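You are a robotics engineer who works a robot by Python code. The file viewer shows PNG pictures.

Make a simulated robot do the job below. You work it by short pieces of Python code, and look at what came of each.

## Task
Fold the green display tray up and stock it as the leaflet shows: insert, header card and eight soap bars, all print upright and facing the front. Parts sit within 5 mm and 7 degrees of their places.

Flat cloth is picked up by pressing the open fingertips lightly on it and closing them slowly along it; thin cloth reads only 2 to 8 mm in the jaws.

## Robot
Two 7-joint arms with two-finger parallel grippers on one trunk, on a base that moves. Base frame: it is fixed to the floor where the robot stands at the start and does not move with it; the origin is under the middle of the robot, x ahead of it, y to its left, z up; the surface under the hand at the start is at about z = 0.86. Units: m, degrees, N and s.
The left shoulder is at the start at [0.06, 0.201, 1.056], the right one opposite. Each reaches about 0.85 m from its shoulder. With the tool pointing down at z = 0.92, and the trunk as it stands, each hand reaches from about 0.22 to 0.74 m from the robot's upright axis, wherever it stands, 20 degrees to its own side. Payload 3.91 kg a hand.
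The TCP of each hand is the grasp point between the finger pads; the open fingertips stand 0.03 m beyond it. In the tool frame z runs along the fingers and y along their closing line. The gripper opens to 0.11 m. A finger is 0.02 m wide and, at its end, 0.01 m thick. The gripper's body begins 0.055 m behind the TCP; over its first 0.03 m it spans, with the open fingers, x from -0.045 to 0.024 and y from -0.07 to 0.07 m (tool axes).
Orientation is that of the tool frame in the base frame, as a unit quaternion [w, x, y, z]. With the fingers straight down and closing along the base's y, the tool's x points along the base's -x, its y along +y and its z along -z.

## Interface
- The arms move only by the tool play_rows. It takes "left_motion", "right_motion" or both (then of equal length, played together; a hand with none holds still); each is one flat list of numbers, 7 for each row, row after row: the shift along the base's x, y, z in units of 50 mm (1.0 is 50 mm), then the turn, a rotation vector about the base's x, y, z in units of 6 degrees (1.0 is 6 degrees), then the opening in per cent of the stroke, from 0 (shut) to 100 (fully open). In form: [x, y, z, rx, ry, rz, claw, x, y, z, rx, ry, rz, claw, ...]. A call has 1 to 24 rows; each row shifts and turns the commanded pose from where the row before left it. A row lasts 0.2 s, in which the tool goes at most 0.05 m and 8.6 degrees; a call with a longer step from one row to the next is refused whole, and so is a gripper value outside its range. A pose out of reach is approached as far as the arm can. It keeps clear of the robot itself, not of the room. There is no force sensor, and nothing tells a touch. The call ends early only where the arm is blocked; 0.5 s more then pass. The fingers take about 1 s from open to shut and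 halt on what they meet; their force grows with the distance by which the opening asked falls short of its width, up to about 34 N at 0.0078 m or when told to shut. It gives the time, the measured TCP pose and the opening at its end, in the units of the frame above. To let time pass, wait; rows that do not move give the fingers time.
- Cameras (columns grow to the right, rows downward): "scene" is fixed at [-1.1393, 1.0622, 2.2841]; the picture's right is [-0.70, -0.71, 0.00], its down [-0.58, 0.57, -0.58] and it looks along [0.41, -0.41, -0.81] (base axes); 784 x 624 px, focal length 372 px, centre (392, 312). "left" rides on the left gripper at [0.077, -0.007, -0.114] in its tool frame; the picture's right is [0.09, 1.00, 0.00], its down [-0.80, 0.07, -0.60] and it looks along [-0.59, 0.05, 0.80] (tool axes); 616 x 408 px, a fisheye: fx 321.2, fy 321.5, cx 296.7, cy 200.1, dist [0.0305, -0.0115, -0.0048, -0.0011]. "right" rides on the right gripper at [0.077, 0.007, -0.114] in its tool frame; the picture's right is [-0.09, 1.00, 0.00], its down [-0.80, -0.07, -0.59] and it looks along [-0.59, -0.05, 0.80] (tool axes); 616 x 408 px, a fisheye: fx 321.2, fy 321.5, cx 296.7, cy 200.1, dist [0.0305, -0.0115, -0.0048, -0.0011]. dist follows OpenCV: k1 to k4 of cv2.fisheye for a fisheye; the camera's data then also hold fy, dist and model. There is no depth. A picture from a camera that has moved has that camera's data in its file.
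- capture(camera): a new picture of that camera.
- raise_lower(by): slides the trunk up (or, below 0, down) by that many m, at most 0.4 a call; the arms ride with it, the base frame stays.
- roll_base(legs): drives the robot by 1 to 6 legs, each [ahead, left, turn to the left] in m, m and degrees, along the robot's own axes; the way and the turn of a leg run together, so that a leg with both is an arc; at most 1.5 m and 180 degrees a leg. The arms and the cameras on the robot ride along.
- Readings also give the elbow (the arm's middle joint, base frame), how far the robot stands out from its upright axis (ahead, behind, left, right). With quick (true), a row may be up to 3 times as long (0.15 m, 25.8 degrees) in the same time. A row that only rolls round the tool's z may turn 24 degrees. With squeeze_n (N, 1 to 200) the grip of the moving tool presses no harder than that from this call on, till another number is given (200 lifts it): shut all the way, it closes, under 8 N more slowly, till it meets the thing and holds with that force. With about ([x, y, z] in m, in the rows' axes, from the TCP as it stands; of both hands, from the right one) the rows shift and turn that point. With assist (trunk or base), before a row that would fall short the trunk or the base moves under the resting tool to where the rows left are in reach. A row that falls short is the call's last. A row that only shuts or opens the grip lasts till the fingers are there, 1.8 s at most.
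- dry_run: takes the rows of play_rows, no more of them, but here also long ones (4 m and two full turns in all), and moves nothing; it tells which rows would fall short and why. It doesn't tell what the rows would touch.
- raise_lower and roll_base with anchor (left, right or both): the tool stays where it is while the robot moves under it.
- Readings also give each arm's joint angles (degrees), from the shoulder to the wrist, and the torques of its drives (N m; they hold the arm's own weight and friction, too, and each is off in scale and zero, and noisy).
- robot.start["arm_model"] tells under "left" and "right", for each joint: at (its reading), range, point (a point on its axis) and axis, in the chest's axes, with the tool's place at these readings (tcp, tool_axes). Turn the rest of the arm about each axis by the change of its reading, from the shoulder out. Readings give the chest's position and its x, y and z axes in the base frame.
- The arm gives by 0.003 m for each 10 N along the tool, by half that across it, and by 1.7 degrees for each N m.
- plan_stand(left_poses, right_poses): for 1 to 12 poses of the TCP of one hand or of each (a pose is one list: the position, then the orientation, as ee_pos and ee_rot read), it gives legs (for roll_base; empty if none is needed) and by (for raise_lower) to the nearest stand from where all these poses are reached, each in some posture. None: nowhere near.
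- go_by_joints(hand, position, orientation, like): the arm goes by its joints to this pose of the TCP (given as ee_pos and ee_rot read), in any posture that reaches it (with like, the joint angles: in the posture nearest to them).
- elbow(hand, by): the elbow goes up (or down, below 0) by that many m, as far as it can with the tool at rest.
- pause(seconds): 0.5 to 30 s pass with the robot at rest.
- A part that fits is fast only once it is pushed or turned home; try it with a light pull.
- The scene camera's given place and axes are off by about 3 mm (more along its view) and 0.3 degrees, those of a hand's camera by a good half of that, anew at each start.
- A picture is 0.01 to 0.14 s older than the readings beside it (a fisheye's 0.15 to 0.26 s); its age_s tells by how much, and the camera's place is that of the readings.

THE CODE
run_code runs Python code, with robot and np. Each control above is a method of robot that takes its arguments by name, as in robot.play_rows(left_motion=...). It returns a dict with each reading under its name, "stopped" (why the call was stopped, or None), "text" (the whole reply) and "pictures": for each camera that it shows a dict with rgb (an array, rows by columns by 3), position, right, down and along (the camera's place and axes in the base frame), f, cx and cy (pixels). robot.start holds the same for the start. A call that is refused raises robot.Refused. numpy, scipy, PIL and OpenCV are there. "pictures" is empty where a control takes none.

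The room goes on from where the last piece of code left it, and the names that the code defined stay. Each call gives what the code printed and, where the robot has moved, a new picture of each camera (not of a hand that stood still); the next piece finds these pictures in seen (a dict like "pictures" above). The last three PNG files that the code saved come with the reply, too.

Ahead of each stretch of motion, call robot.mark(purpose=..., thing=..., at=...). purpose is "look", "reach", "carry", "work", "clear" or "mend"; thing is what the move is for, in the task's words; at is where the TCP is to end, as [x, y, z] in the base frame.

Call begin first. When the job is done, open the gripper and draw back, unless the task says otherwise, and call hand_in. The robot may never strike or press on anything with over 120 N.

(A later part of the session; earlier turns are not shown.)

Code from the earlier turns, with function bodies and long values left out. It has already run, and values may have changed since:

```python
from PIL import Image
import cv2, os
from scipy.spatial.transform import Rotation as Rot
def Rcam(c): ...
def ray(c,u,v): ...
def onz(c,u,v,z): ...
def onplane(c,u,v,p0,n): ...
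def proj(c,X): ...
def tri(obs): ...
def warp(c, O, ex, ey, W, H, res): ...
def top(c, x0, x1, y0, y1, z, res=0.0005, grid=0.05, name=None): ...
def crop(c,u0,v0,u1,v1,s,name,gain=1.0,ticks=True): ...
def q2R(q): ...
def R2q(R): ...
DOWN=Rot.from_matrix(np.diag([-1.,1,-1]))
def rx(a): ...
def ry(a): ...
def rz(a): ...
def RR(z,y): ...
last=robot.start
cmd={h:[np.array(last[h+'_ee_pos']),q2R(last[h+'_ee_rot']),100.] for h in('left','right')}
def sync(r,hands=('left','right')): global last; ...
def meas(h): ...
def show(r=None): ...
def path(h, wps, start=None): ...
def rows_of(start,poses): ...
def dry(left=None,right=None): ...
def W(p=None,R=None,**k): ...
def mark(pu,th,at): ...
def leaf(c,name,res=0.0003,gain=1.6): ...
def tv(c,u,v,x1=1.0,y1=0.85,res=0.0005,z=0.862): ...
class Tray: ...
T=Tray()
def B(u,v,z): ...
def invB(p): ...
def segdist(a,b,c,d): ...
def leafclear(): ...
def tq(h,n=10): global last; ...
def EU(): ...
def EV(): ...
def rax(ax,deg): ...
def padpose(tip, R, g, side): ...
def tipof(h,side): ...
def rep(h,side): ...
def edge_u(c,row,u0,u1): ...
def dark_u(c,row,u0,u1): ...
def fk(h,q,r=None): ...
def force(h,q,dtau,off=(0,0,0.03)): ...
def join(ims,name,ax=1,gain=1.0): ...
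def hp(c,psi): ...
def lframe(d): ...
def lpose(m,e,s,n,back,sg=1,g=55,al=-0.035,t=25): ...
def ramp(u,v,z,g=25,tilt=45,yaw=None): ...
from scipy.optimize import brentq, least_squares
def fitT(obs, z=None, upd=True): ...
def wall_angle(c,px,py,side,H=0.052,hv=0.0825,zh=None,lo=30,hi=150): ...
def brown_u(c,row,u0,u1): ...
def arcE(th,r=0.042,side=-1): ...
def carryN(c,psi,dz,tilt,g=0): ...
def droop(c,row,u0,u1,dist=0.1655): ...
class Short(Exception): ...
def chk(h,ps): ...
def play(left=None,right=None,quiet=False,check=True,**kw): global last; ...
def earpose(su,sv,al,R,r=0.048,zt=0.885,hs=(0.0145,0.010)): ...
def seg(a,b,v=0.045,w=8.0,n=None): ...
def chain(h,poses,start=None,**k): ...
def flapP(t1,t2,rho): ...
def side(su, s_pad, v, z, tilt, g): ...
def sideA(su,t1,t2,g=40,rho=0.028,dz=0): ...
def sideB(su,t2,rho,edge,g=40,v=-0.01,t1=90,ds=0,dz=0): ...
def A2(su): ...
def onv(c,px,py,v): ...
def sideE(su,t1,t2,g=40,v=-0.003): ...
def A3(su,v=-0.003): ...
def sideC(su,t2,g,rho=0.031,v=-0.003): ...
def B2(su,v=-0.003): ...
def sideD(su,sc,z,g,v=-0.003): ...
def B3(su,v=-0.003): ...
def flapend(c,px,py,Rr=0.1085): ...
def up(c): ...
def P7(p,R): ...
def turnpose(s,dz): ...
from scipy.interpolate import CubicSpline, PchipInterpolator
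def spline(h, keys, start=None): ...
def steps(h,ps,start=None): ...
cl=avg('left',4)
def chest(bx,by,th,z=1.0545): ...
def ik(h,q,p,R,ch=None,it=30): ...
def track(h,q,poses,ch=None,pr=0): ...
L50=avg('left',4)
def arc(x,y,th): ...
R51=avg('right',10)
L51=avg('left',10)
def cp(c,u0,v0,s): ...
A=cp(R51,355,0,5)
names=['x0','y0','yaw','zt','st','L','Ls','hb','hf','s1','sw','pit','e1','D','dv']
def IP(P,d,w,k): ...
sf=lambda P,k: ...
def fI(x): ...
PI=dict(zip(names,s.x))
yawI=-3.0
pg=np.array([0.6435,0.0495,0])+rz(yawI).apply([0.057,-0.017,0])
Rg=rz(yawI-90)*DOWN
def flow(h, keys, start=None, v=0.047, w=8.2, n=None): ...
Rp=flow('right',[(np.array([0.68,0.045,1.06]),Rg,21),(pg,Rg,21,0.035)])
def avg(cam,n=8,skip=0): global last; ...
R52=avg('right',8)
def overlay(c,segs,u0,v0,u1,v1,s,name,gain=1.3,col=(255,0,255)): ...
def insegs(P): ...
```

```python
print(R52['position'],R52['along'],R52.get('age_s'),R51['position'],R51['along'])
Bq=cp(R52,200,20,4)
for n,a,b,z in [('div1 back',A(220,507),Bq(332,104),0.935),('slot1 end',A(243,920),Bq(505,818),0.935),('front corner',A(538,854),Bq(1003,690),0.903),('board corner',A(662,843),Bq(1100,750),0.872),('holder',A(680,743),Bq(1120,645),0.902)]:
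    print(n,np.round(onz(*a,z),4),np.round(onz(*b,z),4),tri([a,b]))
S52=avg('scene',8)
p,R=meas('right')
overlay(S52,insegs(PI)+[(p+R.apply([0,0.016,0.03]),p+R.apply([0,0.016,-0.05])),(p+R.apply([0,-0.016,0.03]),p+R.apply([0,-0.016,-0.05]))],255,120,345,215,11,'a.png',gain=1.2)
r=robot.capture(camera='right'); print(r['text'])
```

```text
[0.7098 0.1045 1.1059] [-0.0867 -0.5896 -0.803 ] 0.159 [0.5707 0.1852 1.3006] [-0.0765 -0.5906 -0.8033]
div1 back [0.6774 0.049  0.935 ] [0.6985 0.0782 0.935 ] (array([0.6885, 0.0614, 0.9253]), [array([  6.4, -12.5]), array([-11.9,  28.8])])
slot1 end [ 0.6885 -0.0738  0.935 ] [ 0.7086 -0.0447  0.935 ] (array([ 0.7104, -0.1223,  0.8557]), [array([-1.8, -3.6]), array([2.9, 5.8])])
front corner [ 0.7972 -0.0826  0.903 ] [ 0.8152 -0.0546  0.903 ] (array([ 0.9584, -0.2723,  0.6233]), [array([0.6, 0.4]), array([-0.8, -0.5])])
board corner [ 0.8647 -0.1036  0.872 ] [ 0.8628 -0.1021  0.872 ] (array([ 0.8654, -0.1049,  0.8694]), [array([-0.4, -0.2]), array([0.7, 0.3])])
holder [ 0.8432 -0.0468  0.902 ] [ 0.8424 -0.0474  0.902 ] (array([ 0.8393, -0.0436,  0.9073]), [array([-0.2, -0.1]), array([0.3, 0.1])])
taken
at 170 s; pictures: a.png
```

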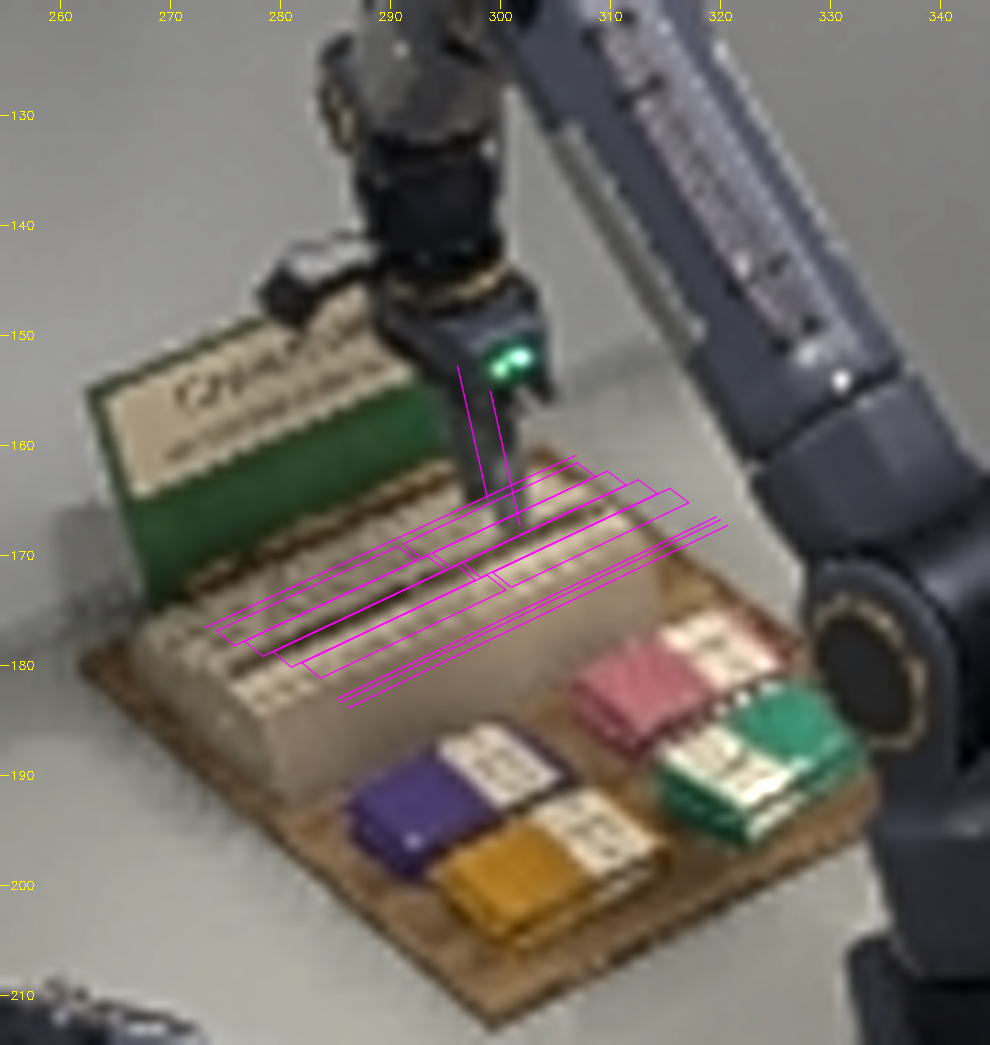

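```python
R53=avg('right',8)
print('change since last picture',np.abs(R53['rgb'].astype(float)-R52['rgb']).mean(),np.abs(R53['rgb'].astype(float)-R52['rgb']).max())
obs2=[(Bq(332,104),lambda P:IP(P,P['s1'],P['dv'],0)),(Bq(335,133),lambda P:IP(P,P['s1'],-P['dv'],0)),(Bq(470,93),lambda P:IP(P,sf(P,0),P['dv'],0)),(Bq(472,121),lambda P:IP(P,sf(P,0),-P['dv'],0)),
(Bq(711,72),lambda P:IP(P,sf(P,1),P['dv'],1)),(Bq(711,99),lambda P:IP(P,sf(P,1),-P['dv'],1)),(Bq(911,63),lambda P:IP(P,sf(P,2),P['dv'],2)),(Bq(910,88),lambda P:IP(P,sf(P,2),-P['dv'],2)),
(Bq(1073,65),lambda P:IP(P,sf(P,3),P['dv'],3)),(Bq(1071,88),lambda P:IP(P,sf(P,3),-P['dv'],3)),(Bq(402,824),lambda P:IP(P,P['s1'],-P['Ls'],0)),(Bq(505,818),lambda P:IP(P,sf(P,0),-P['Ls'],0)),
(Bq(766,778),lambda P:IP(P,P['e1']+P['pit'],-P['L'],1)),(Bq(840,719),lambda P:IP(P,sf(P,2),-P['Ls'],2)),(Bq(915,728),lambda P:IP(P,P['e1']+2*P['pit'],-P['L'],2)),(Bq(979,676),lambda P:IP(P,sf(P,3),-P['Ls'],3)),(Bq(1003,690),lambda P:IP(P,P['D'],-P['L'],3))]
lines2=[(Bq(70,0),0,0),(Bq(165,585),0,0),(Bq(128,0),'hb',0),(Bq(207,490),'hb',0),(Bq(162,0),'hf',0),(Bq(232,470),'hf',0),(Bq(589,0),'e1',0),(Bq(598,490),'e1',0),(Bq(1108,0),'D',3)]
def toI(P,X): return rz(-P['yaw']).apply(X-np.array([P['x0'],P['y0'],0]))
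def fI2(x):
    P=dict(zip(names,x)); Q=dict(P); Q['x0'],Q['y0'],Q['yaw']=x[-3:]
    r=[0.5*fI(x[:-3])]+[proj(c,f(Q))-[u,v] for (c,u,v),f in obs2]
    r.append([(toI(Q,onz(*o,Q['zt']-k*Q['st']))[0]-(Q[d] if d else 0))*1500 for o,d,k in lines2])
    r.append([(P['L']-0.123)*1500])
    return np.concatenate(r)
s=least_squares(fI2,list(PI.values())+[0.665,0.076,-3]); PI2=dict(zip(names,s.x)); print({k:round(float(v),4) for k,v in PI2.items()},s.x[-3:])
PI2['x0'],PI2['y0'],PI2['yaw']=s.x[-3:]
print(np.round(s.fun[-44:],1))
overlay(R53,insegs(PI2),200,20,500,250,4,'b.png')
# where do the finger pads project?
p,R=meas('right'); w=last['right_grip_width']
for sg in(1,-1): print(proj(R53,p+R.apply([0.01,sg*w/2,0.03])),proj(R53,p+R.apply([0.01,sg*(w/2+0.01),0.03])))
```

```text
change since last picture 3.3180478630846277 13.0
{'x0': 0.6444, 'y0': 0.0478, 'yaw': -2.7297, 'zt': 0.9322, 'st': 0.0108, 'L': 0.1246, 'Ls': 0.1217, 'hb': 0.0084, 'hf': 0.0127, 's1': 0.0331, 'sw': 0.0183, 'pit': 0.0343, 'e1': 0.0673, 'D': 0.1602, 'dv': 0.002} [ 0.6651  0.0782 -3.6677]
[-0.1 -0.4 -0.1 -0.5  0.4 -0.3  0.3 -0.1 -0.3  0.1 -0.3  0.1 -0.4  0.9 -0.4  0.8 -0.1  0.9 -0.1  0.8  0.3 -0.4  0.1 -0.5 -0.4 -1.6  0.7  0.1  0.
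 -0.6  0.7  0.5  0.3 -0.6  0.9 -1.  -0.2  0.3 -0.1  0.3  0.1  0.1  0.1  2.3]
[316.3254 134.1238] [336.3167 132.7508]
[270.6661 137.8282] [251.1036 139.6578]
at 170 s; pictures: b.png
```

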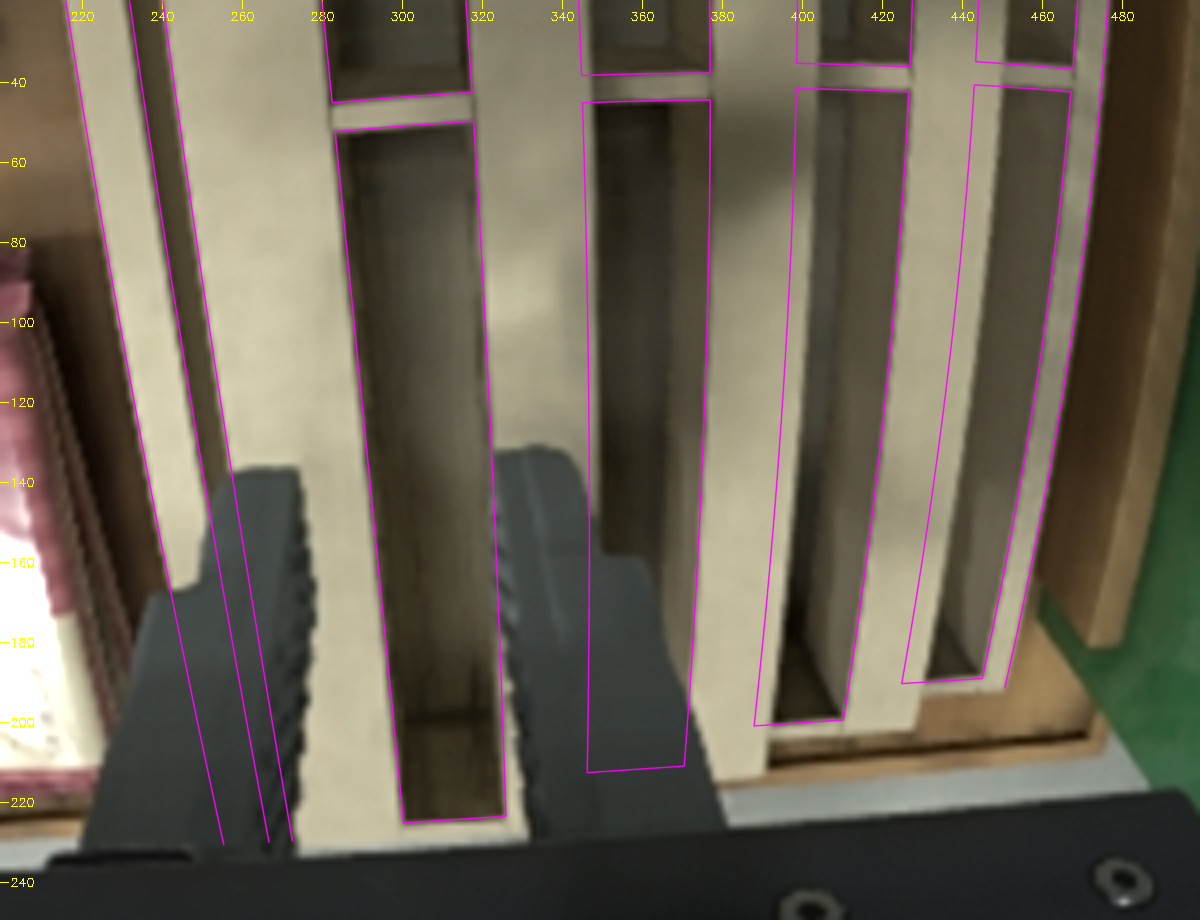

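```python
a=crop(R53,240,120,370,180,9,'t.png',gain=1.8); b=crop(L51,225,120,375,180,8,'t.png',gain=2.0)
join([a,b],'a.png',ax=0)
for h,c,pp in(('right',R53,meas('right')),('left',L51,(np.array([0.2761,0.5755,1.0849]),q2R([0.291,0.7,0.603,0.248])))):
    p,R=pp; w=last[h+'_grip_width']
    print(h,'cam in tool',R.inv().apply(np.array(c['position'])-p))
    for sg in(1,-1): print(np.round(proj(c,p+R.apply([0.01,sg*w/2,0.03])),1),np.round(proj(c,p+R.apply([0.01,sg*(w/2+0.01),0.03])),1),np.round(proj(c,p+R.apply([0.01,sg*(w/2+0.015),0.008])),1))
```

```text
right cam in tool [ 0.0782  0.0078 -0.1161]
[316.3 134.1] [336.3 132.8] [352.8 152.9]
[270.7 137.8] [251.1 139.7] [234.3 162.2]
left cam in tool [ 0.0787 -0.0068 -0.1137]
[342.3 144. ] [361.7 145.9] [380.6 169.2]
[253.7 137. ] [233.7 135.8] [214.2 156.5]
at 170 s; pictures: t.png, a.png
```

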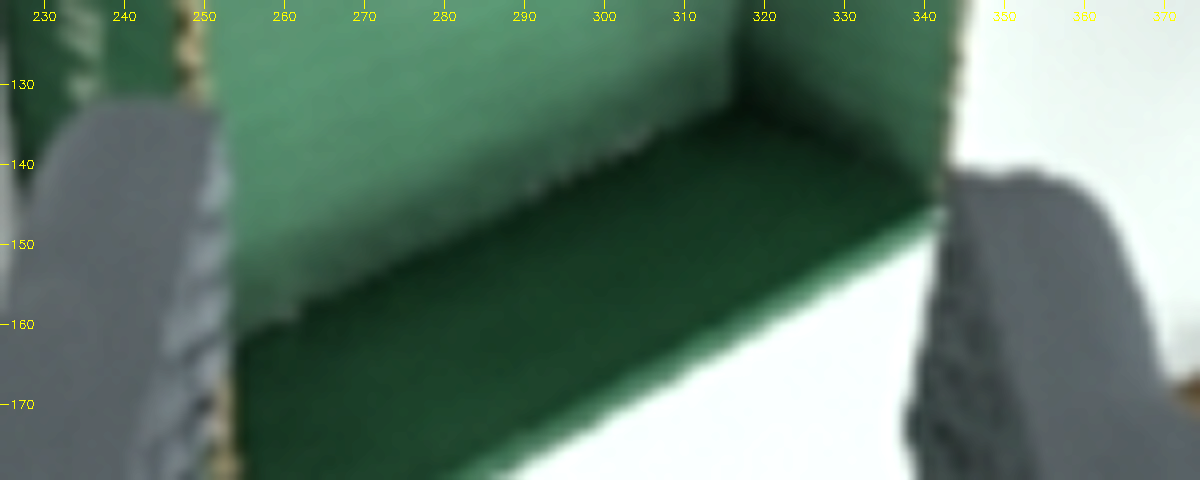

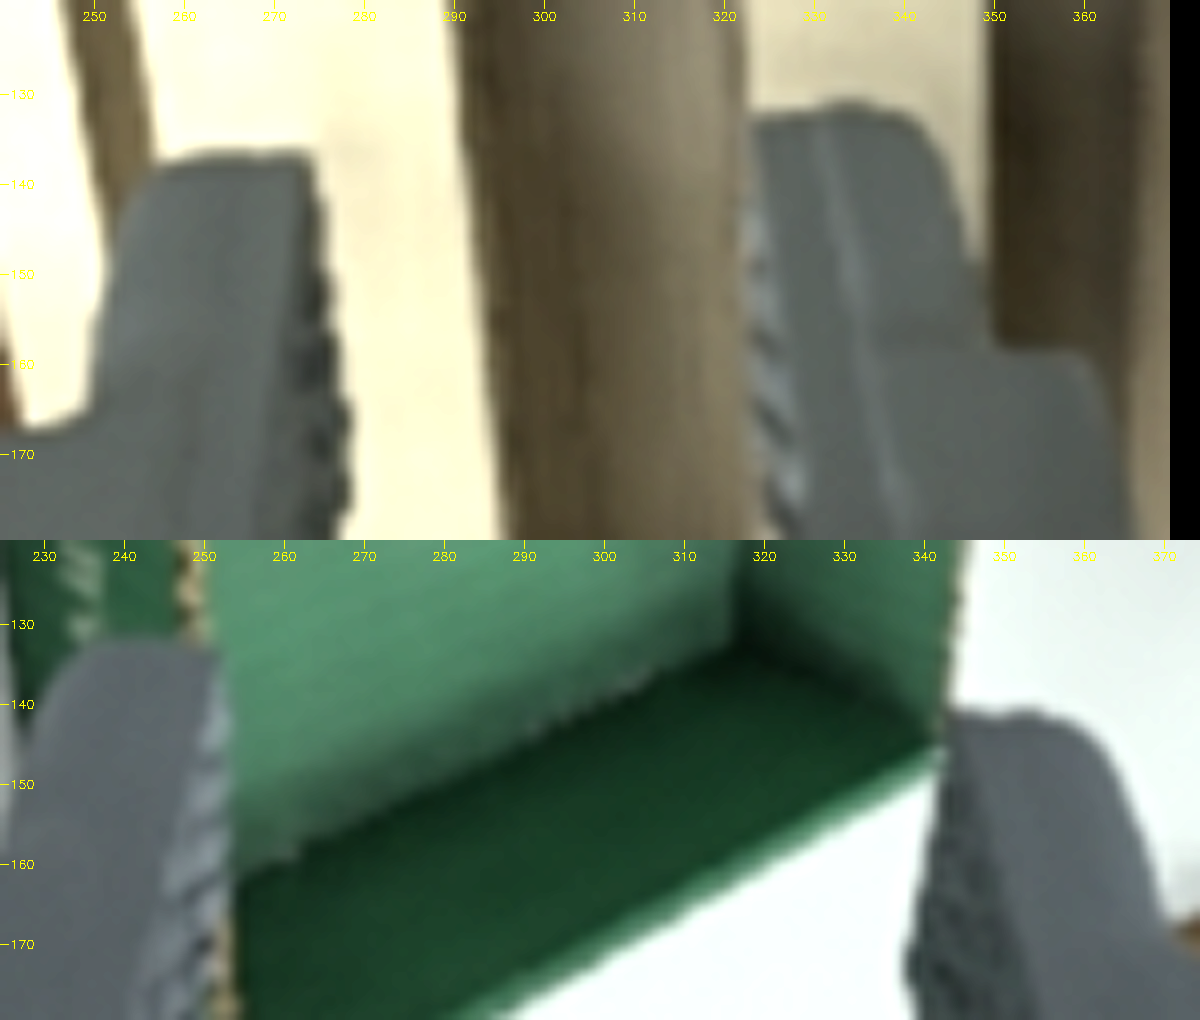

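```python
CAMT={'right':np.array([0.077,0.007,-0.114]),'left':np.array([0.077,-0.007,-0.114])}
CFIX={'right':np.array([-0.0006,-0.0017,0]),'left':np.zeros(3)}
def look(h,n=6,skip=1):
    c=avg(h,n,skip); R=meas(h)[1]; c['tcp']=np.array(c['position'])-R.apply(CAMT[h]); c['R']=R
    c['position']=np.array(c['position'])+R.apply(CFIX[h])
    print(h,'cam-derived tcp - cmd mm',np.round((c['tcp']-cmd[h][0])*1000,1),'reading - cmd',np.round((meas(h)[0]-cmd[h][0])*1000,1))
    return c
PI2['x0']-=0.0017;PI2['y0']-=0.0006
Rg=rz(PI2['yaw']-90)*DOWN
g=IP(PI2,0.0593,-0.0165,0); g[2]=0.944
Rp=flow('right',[(g+[0,0,0.028],Rg,21.5,0.025)],n=2)+[[g+[0,0,0.024],Rg,21.5]]
mark('reach','insert',g)
play(right=Rp,quiet=True)
R54=look('right',4)
overlay(R54,insegs(PI2)+[(g+Rg.apply([0.01,s_*0.0118,0.011]),g+Rg.apply([0.01,s_*0.0222,0.011])) for s_ in(1,-1)],200,20,500,250,4,'b.png')
```

```text
right cam-derived tcp - cmd mm [-0.5 -1.3 -0.9] reading - cmd [-0.1 -0.4 -0.5]
at 171 s; pictures: scene, right, b.png
```

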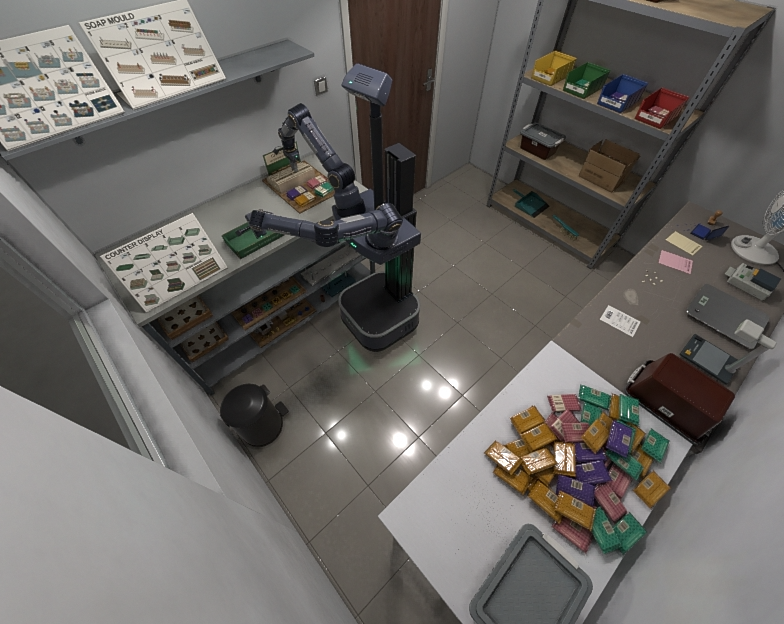

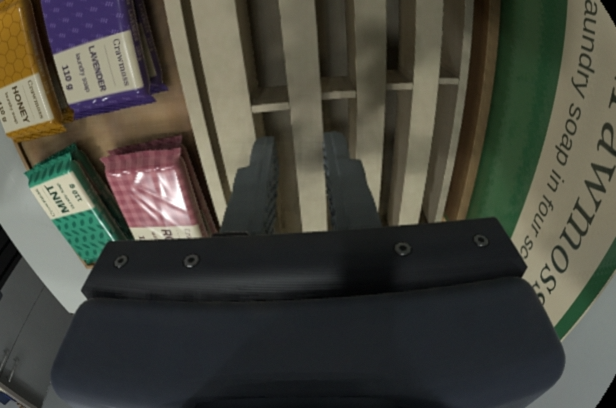

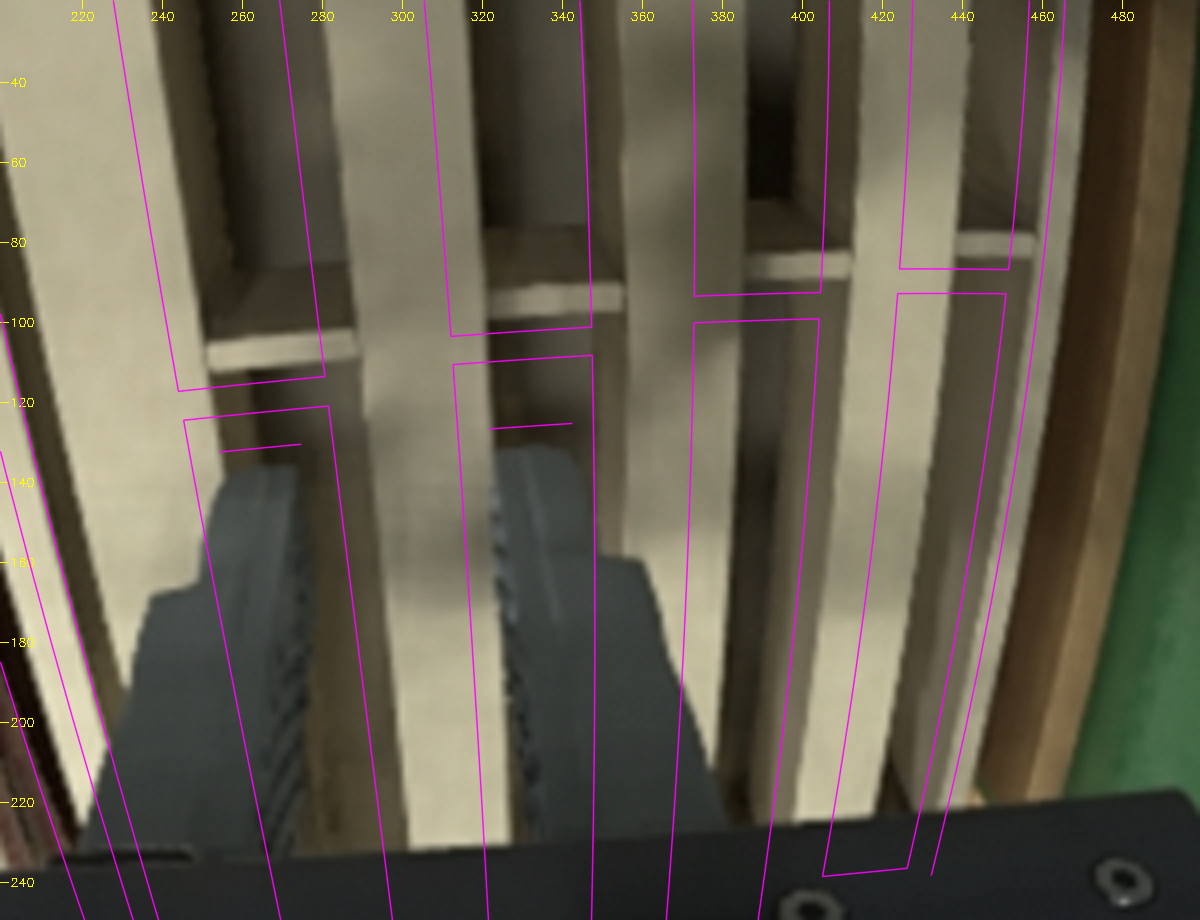

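```python
def fitIns(P,pts,lines,free=('x0','y0','yaw'),pr=True):
    def f(x):
        Q=dict(P);Q.update(zip(free,x))
        r=[proj(c,fn(Q))-[u,v] for (c,u,v),fn in pts]
        r.append([(toI(Q,onz(*o,Q['zt']-k*Q['st']))[0]-d(Q))*1800 for o,d,k in lines])
        return np.concatenate(r)
    s=least_squares(f,[P[k] for k in free]);Q=dict(P);Q.update(zip(free,s.x))
    if pr: print(dict(zip(free,np.round(s.x,4))),np.round(s.fun,1))
    return Q
def divpts(Bq,L):
    # L: back(+,-) of row 0, then front(+,-) of rows 0..3
    o=[(Bq(*L[0]),lambda P:IP(P,P['s1'],P['dv'],0)),(Bq(*L[1]),lambda P:IP(P,P['s1'],-P['dv'],0))]
    for k in range((len(L)-2)//2):
        o+=[(Bq(*L[2+2*k]),lambda P,k=k:IP(P,sf(P,k),P['dv'],k)),(Bq(*L[3+2*k]),lambda P,k=k:IP(P,sf(P,k),-P['dv'],k))]
    return o
Bq=cp(R54,200,20,4)
pts=divpts(Bq,[(204,342),(208,373),(355,327),(358,358),(623,282),(623,309),(853,251),(851,277),(1036,232),(1033,257)])
lines=[(Bq(324,0),lambda P:sf(P,0),0),(Bq(408,848),lambda P:sf(P,0),0),(Bq(470,0),lambda P:P['e1'],0),(Bq(512,843),lambda P:P['e1'],0),(Bq(156,0),lambda P:P['s1'],0),(Bq(748,0),lambda P:P['e1']+P['pit'],1),(Bq(715,765),lambda P:P['e1']+P['pit'],1),(Bq(970,0),lambda P:P['e1']+2*P['pit'],2),(Bq(875,815),lambda P:P['e1']+2*P['pit'],2)]
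PI3=fitIns(PI2,pts,lines); PI3z=fitIns(PI2,pts,lines,('x0','y0','yaw','zt'))
```

```text
{'x0': np.float64(0.6682), 'y0': np.float64(0.0835), 'yaw': np.float64(-3.8036)} [ 0.3 -0.2  0.5 -0.5  0.  -0.1  0.1 -0.3  0.2 -0.2  0.3  0.3 -0.3  0.2 -0.2  0.3  0.3  0.4  0.4  0.3  0.7 -0.5  0.8  0.2  0.6  0.3 -0.1 -0.4  0.1]
{'x0': np.float64(0.6682), 'y0': np.float64(0.0835), 'yaw': np.float64(-3.8006), 'zt': np.float64(0.9322)} [ 0.3 -0.2  0.5 -0.5  0.  -0.1  0.1 -0.3  0.2 -0.2  0.3  0.3 -0.3  0.2 -0.2  0.3  0.3  0.4  0.3  0.3  0.7 -0.6  0.8  0.2  0.5  0.4 -0.1 -0.4  0.2]
at 171 s; pictures: none, as the robot has not moved
```

```python
Rg=rz(PI3['yaw']-90)*DOWN
g=IP(PI3,0.0593,-0.0165,0); g[2]=0.9435
Rp=[[g+[0,0,0.024],Rg,21.5],[g+[0,0,0.021],Rg,21.5],[g+[0,0,0.011],Rg,21.5],[g+[0,0,0.003],Rg,21.5],[g,Rg,21.5],[g,Rg,0]]
mark('reach','insert',g)
play(right=Rp)
R55=look('right',4)
overlay(R55,insegs(PI3),170,20,500,250,3.6,'b.png')
```

```text
t 173.4 stopped None
left [0.277  0.5757 1.0838] err mm [ 0.9  0.2 -1.1] deg [0.1 0.1 0. ] w 0.0441 
   q [-3.1, 73.1, 56.7, 58.9, 142.2, -54.2, 42.5] elbow [-0.145, 0.449, 1.2412] tq [-5.82, -17.72, 5.57, -2.8, 0.52, 0.62, -0.01]
right [0.7264 0.0628 0.943 ] err mm [ 0.2 -0.3 -0.5] deg [ 0.2 -0.2 -0. ] w 0.0149 
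   q [69.9, 32.0, -19.4, 80.2, 11.2, 49.4, 85.1] elbow [0.4901, 0.093, 1.3502] tq [-0.36, -17.86, -1.43, -4.47, -0.1, 0.18, 0.02]
right cam-derived tcp - cmd mm [-0.  -1.4  0.4] reading - cmd [ 0.2 -0.3 -0.5]
at 173 s; pictures: scene, right, b.png
```

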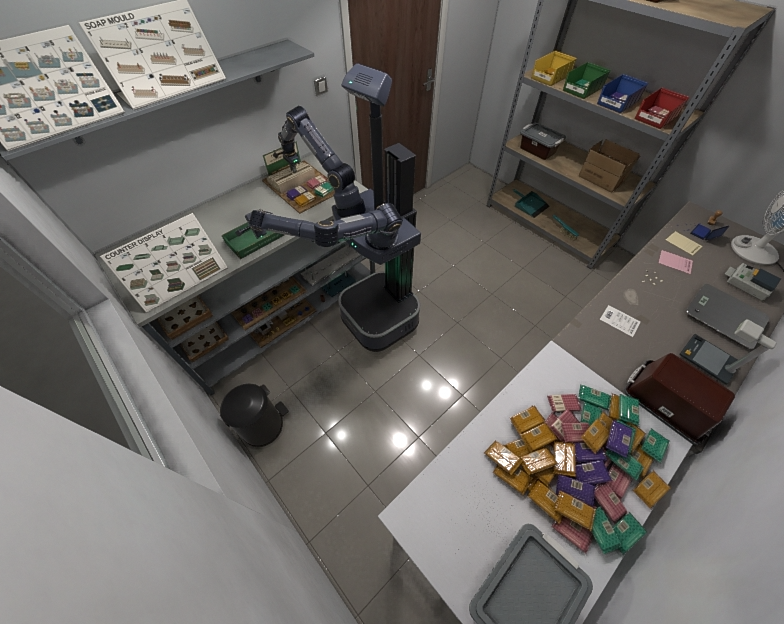

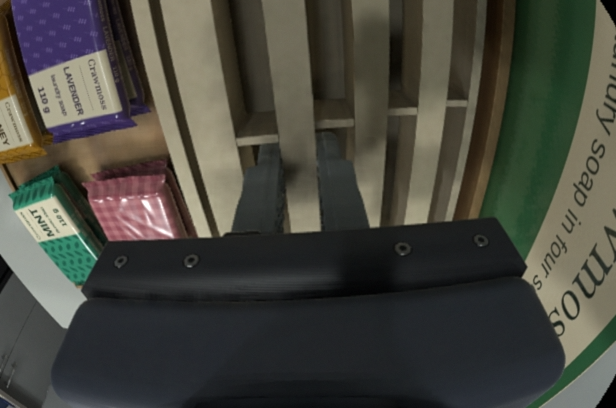

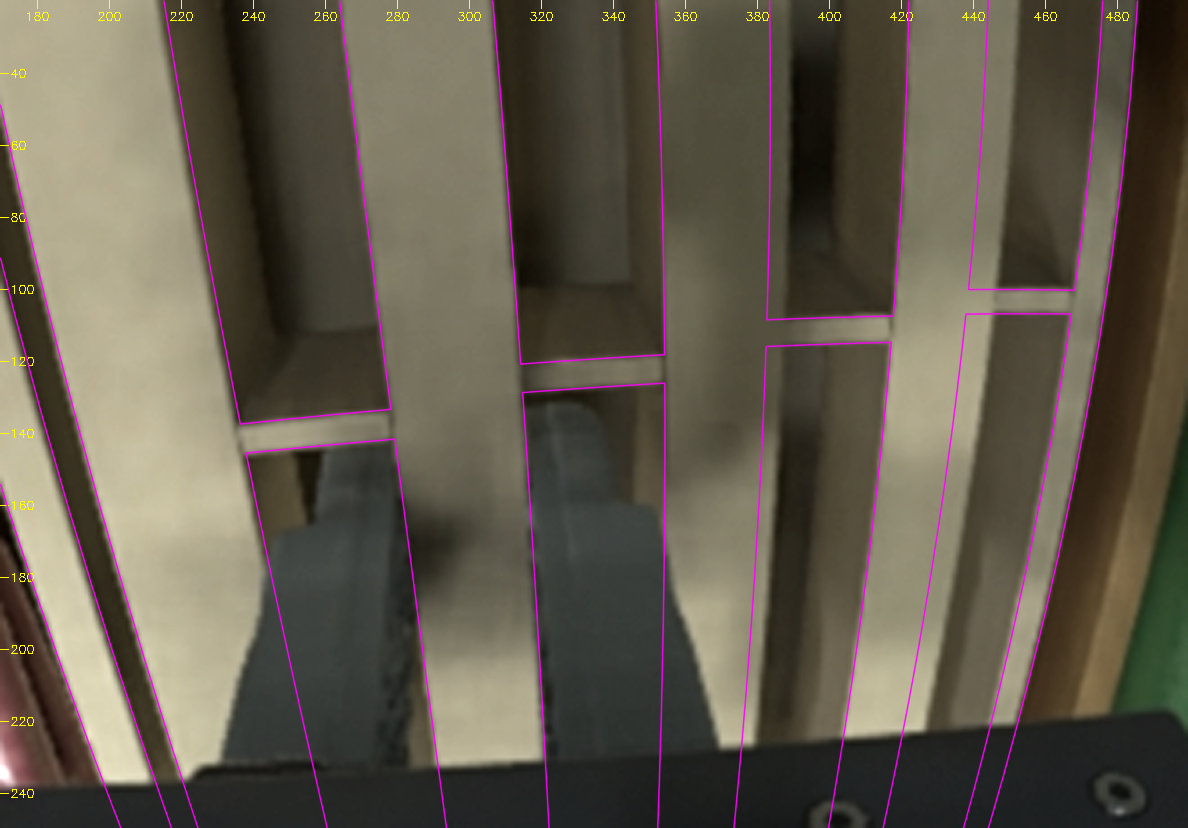

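```python
L55=look('left',8)
T.c=np.array([0.459,0.533]);T.psi=-2.8
def traysegs(hu=0.126,hv=0.0825,zr=0.9145,zf=0.8635,lean=0.0015):
    o=[]
    for (a,b,z) in((hu,hv+lean,zr),(hu,hv-0.0015,zf),(hu+0.009,hv+lean,zr)):
        c=[B(a,b,z),B(-a,b,z),B(-a,-b,z),B(a,-b,z)]; o+=[(c[i],c[(i+1)%4]) for i in range(4)]
    return o
overlay(L55,traysegs(),200,0,380,215,5,'a.png',gain=1.8)
overlay(L50,traysegs(),0,0,616,408,2,'b.png',gain=1.5)
overlay(cl,traysegs(),0,0,400,300,3,'c.png',gain=2.0)
```

```text
left cam-derived tcp - cmd mm [ 1.3  0.7 -0.1] reading - cmd [ 0.9  0.2 -1.1]
at 173 s; pictures: a.png, b.png, c.png
```

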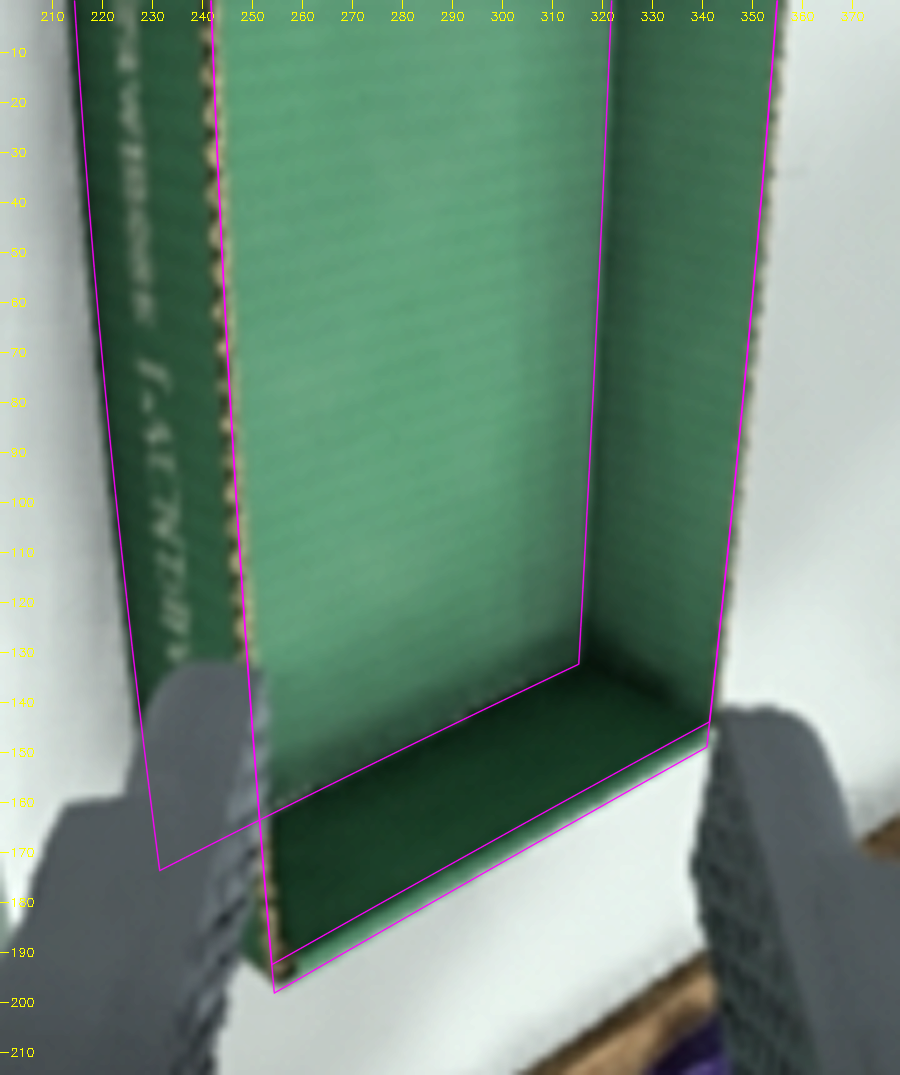

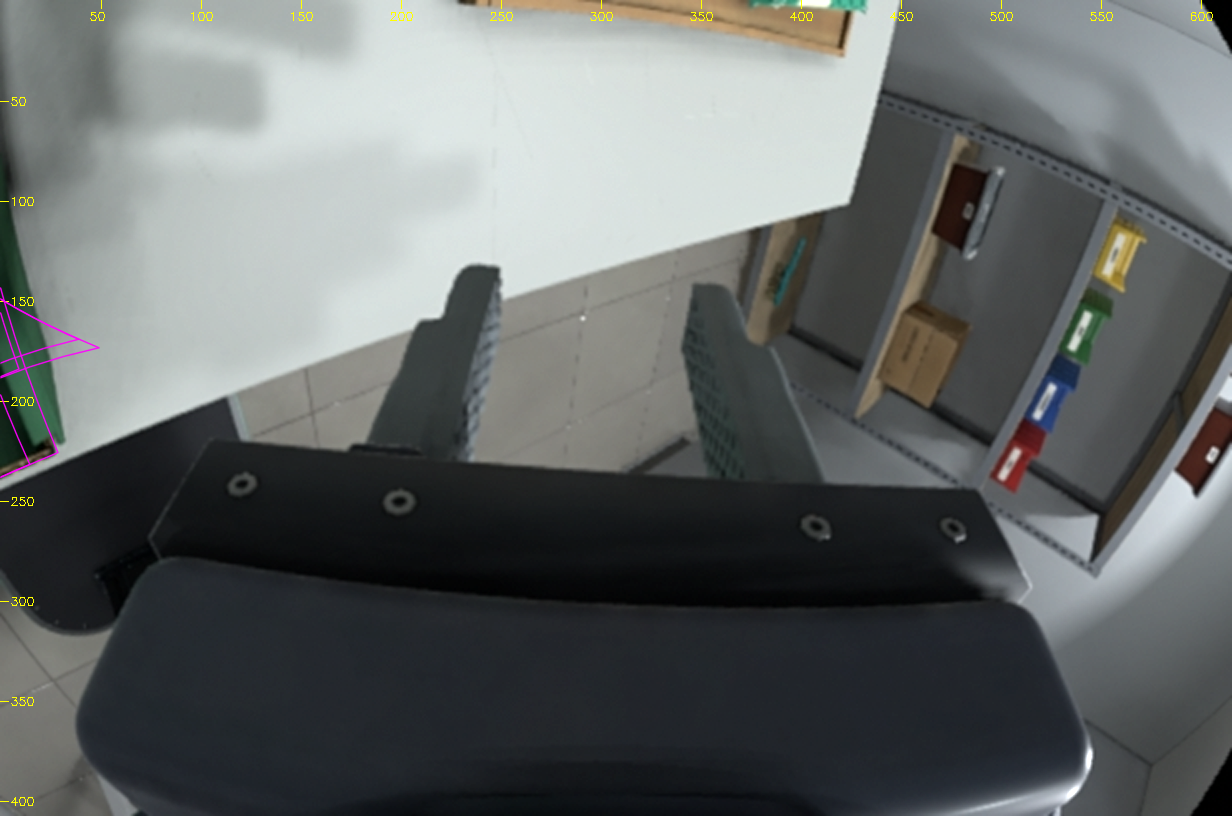

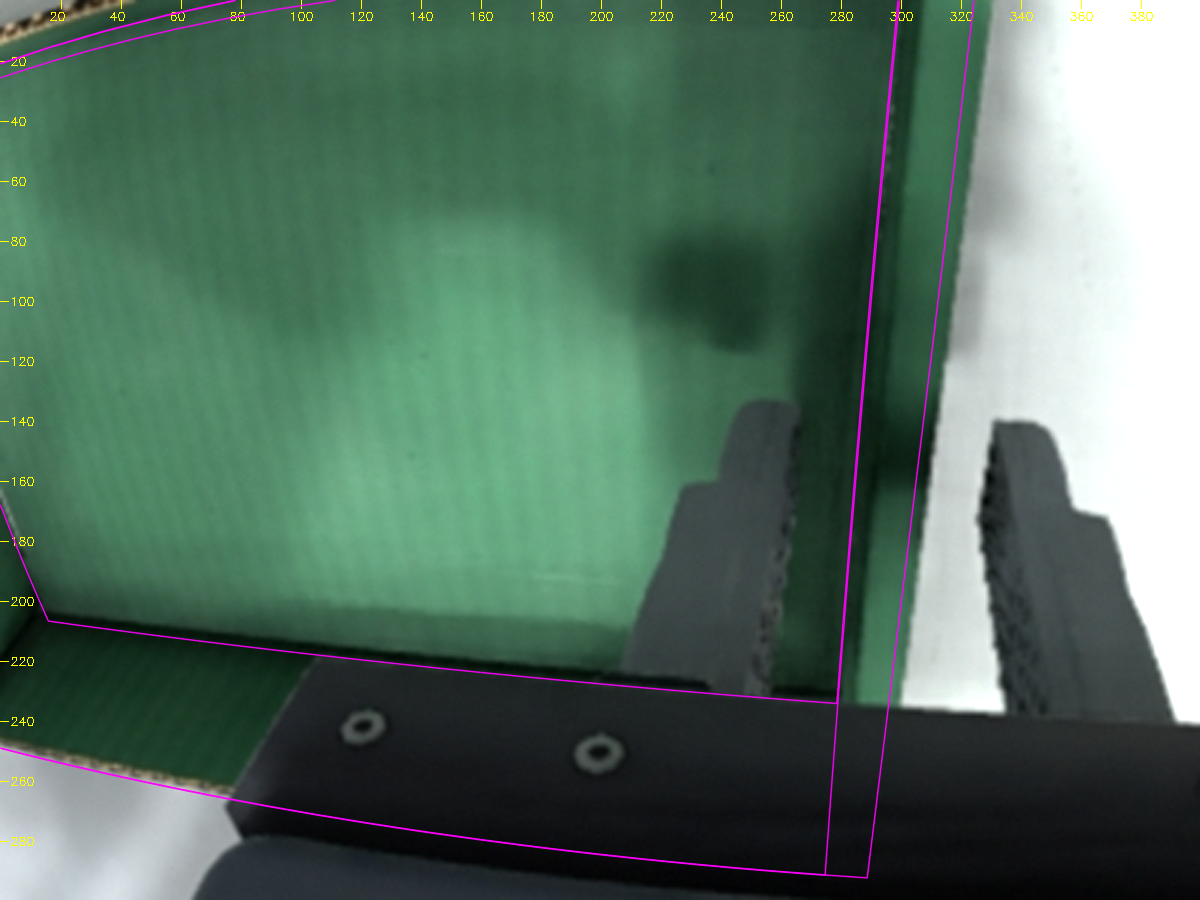

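```python
T.c=np.array([0.4605,0.5325]);T.psi=-2.7
def insK(v,u,z,ty,tx,g=0):
    Rt=rz(T.psi)*ry(ty)*rx(tx)
    return [B(u,v,z)+Rt.apply([-0.0593,0.1411,0.0748]),Rt*rz(90)*DOWN,g]
hov=insK(0.074,-0.1186,0.928,6,4)
p0=cmd['right'][0].copy()
Rp=[[p0+[-0.001,0,0.008],Rg,0],[p0+[-0.004,0,0.03],Rg,0]]
Rp+=flow('right',[(p0+[-0.02,0.005,0.075],Rg,0),(np.array([0.665,0.11,1.04]),rz(-84)*DOWN,0),(np.array([0.575,0.29,1.045]),rz(-10)*DOWN,0),(np.array([0.50,0.48,1.045]),rz(60)*DOWN,0),tuple(hov)],start=Rp[-1],w=7.8)
print(steps('right',Rp),len(Rp),hov[0])
# swept corners
mx=[]
for p,R,_ in Rp:
    Ri=R*(rz(90)*DOWN).inv(); C=np.array([p+Ri.apply([a,b,-0.0748]) for a in(0.0593,-0.101) for b in(0.108,-0.141)]); mx.append([C[:,0].min(),C[:,0].max(),C[:,1].max(),C[:,2].min()])
print(np.round(mx,3))
mark('carry','insert',hov[0])
play(right=Rp)
R56=look('right',4,2);L56=look('left',6)
```

```text
(np.float64(0.0457), np.float64(7.64)) 27 [0.4851 0.5483 1.0182]
[[0.659 0.835 0.208 0.877]
 [0.656 0.832 0.208 0.899]
 [0.641 0.818 0.212 0.942]
 [0.613 0.784 0.239 0.961]
 [0.574 0.775 0.279 0.966]
 [0.544 0.772 0.309 0.967]
 [0.518 0.769 0.335 0.968]
 [0.495 0.765 0.356 0.969]
 [0.477 0.76  0.373 0.969]
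 [0.461 0.754 0.387 0.97 ]
 [0.449 0.745 0.397 0.97 ]
 [0.439 0.734 0.404 0.97 ]
 [0.432 0.719 0.409 0.97 ]
 [0.427 0.702 0.413 0.97 ]
 [0.423 0.682 0.416 0.97 ]
 [0.411 0.67  0.435 0.97 ]
 [0.391 0.667 0.469 0.97 ]
 [0.374 0.662 0.5   0.97 ]
 [0.36  0.654 0.529 0.97 ]
 [0.349 0.645 0.556 0.97 ]
 [0.343 0.635 0.58  0.97 ]
 [0.34  0.623 0.601 0.97 ]
 [0.341 0.61  0.619 0.97 ]
 [0.344 0.595 0.635 0.966]
 [0.35  0.578 0.648 0.956]
 [0.359 0.561 0.659 0.942]
 [0.37  0.542 0.666 0.928]]
t 179.7 stopped None
left [0.2771 0.5756 1.0839] err mm [ 1.   0.1 -1. ] deg [0.1 0.1 0. ] w 0.0441 
   q [-3.1, 73.0, 56.7, 59.3, 142.1, -54.0, 42.7] elbow [-0.1443, 0.4491, 1.2426] tq [-5.76, -18.09, 5.65, -2.43, 0.52, 0.69, 0.0]
right [0.4848 0.5459 1.0169] err mm [-0.3 -2.4 -1.3] deg [0.2 0.1 0.1] w 0.0149 
   q [29.4, 43.0, 19.2, 67.5, -27.5, 65.8, -11.7] elbow [0.4453, 0.2405, 1.3341] tq [-4.74, -19.21, 3.24, -4.97, 0.17, -0.06, 0.08]
right cam-derived tcp - cmd mm [-1.2 -0.4  0.2] reading - cmd [-0.3 -2.4 -1.3]
left cam-derived tcp - cmd mm [1.3 0.5 0.1] reading - cmd [ 1.   0.1 -1. ]
at 180 s; pictures: scene, right
```

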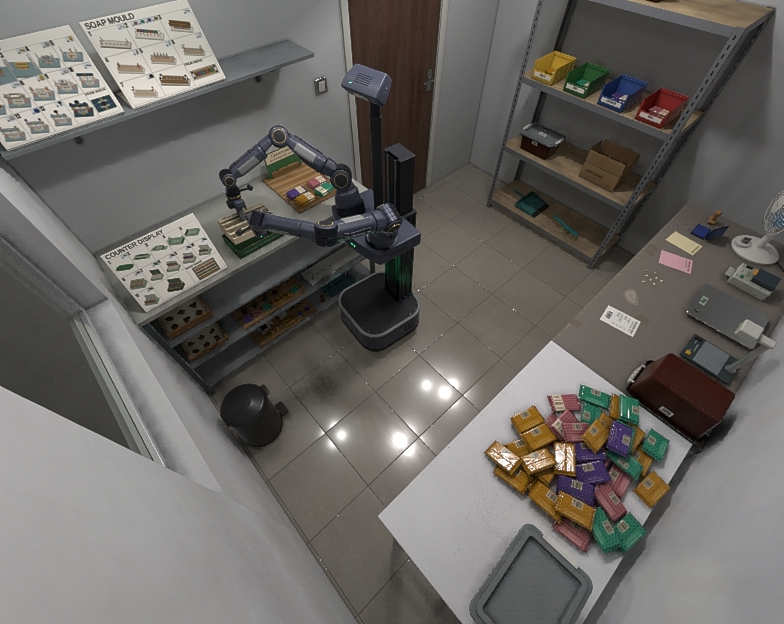

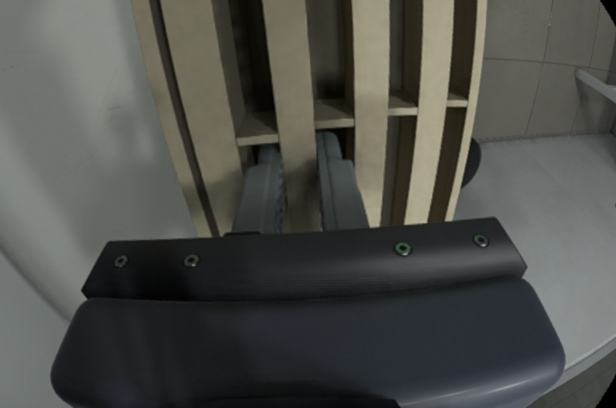

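```python
def insbox(p,R):
    Ri=R*(rz(90)*DOWN).inv(); f=lambda v,u,z:p+Ri.apply([v+0.0593,u-0.0165,z-0.0748])
    o=[]
    c=[f(0,0.1246,0),f(0,-0.1246,0),f(-0.160,-0.1246,0),f(-0.160,0.1246,0)]; o+=[(c[i],c[(i+1)%4]) for i in range(4)]
    zt=0.0635
    for k,d in enumerate((0.0673,0.1016,0.1359,0.160)):
        o.append((f(-d,0.1246,zt-k*0.0108),f(-d,-0.1246,zt-k*0.0108)))
        o.append((f(-d,-0.1246,zt-k*0.0108),f(-(0,0.0673,0.1016,0.1359)[k],-0.1246,zt-k*0.0108)))
    o.append((f(-0.16,-0.1246,0),f(-0.16,-0.1246,zt-0.0324)))
    return o
overlay(L56,traysegs()+insbox(cmd['right'][0],cmd['right'][1]),200,0,440,250,4.5,'a.png',gain=1.6)
crop(L56,200,0,440,250,4.5,'b.png',gain=1.6)
```

```text
at 180 s; pictures: a.png, b.png
```

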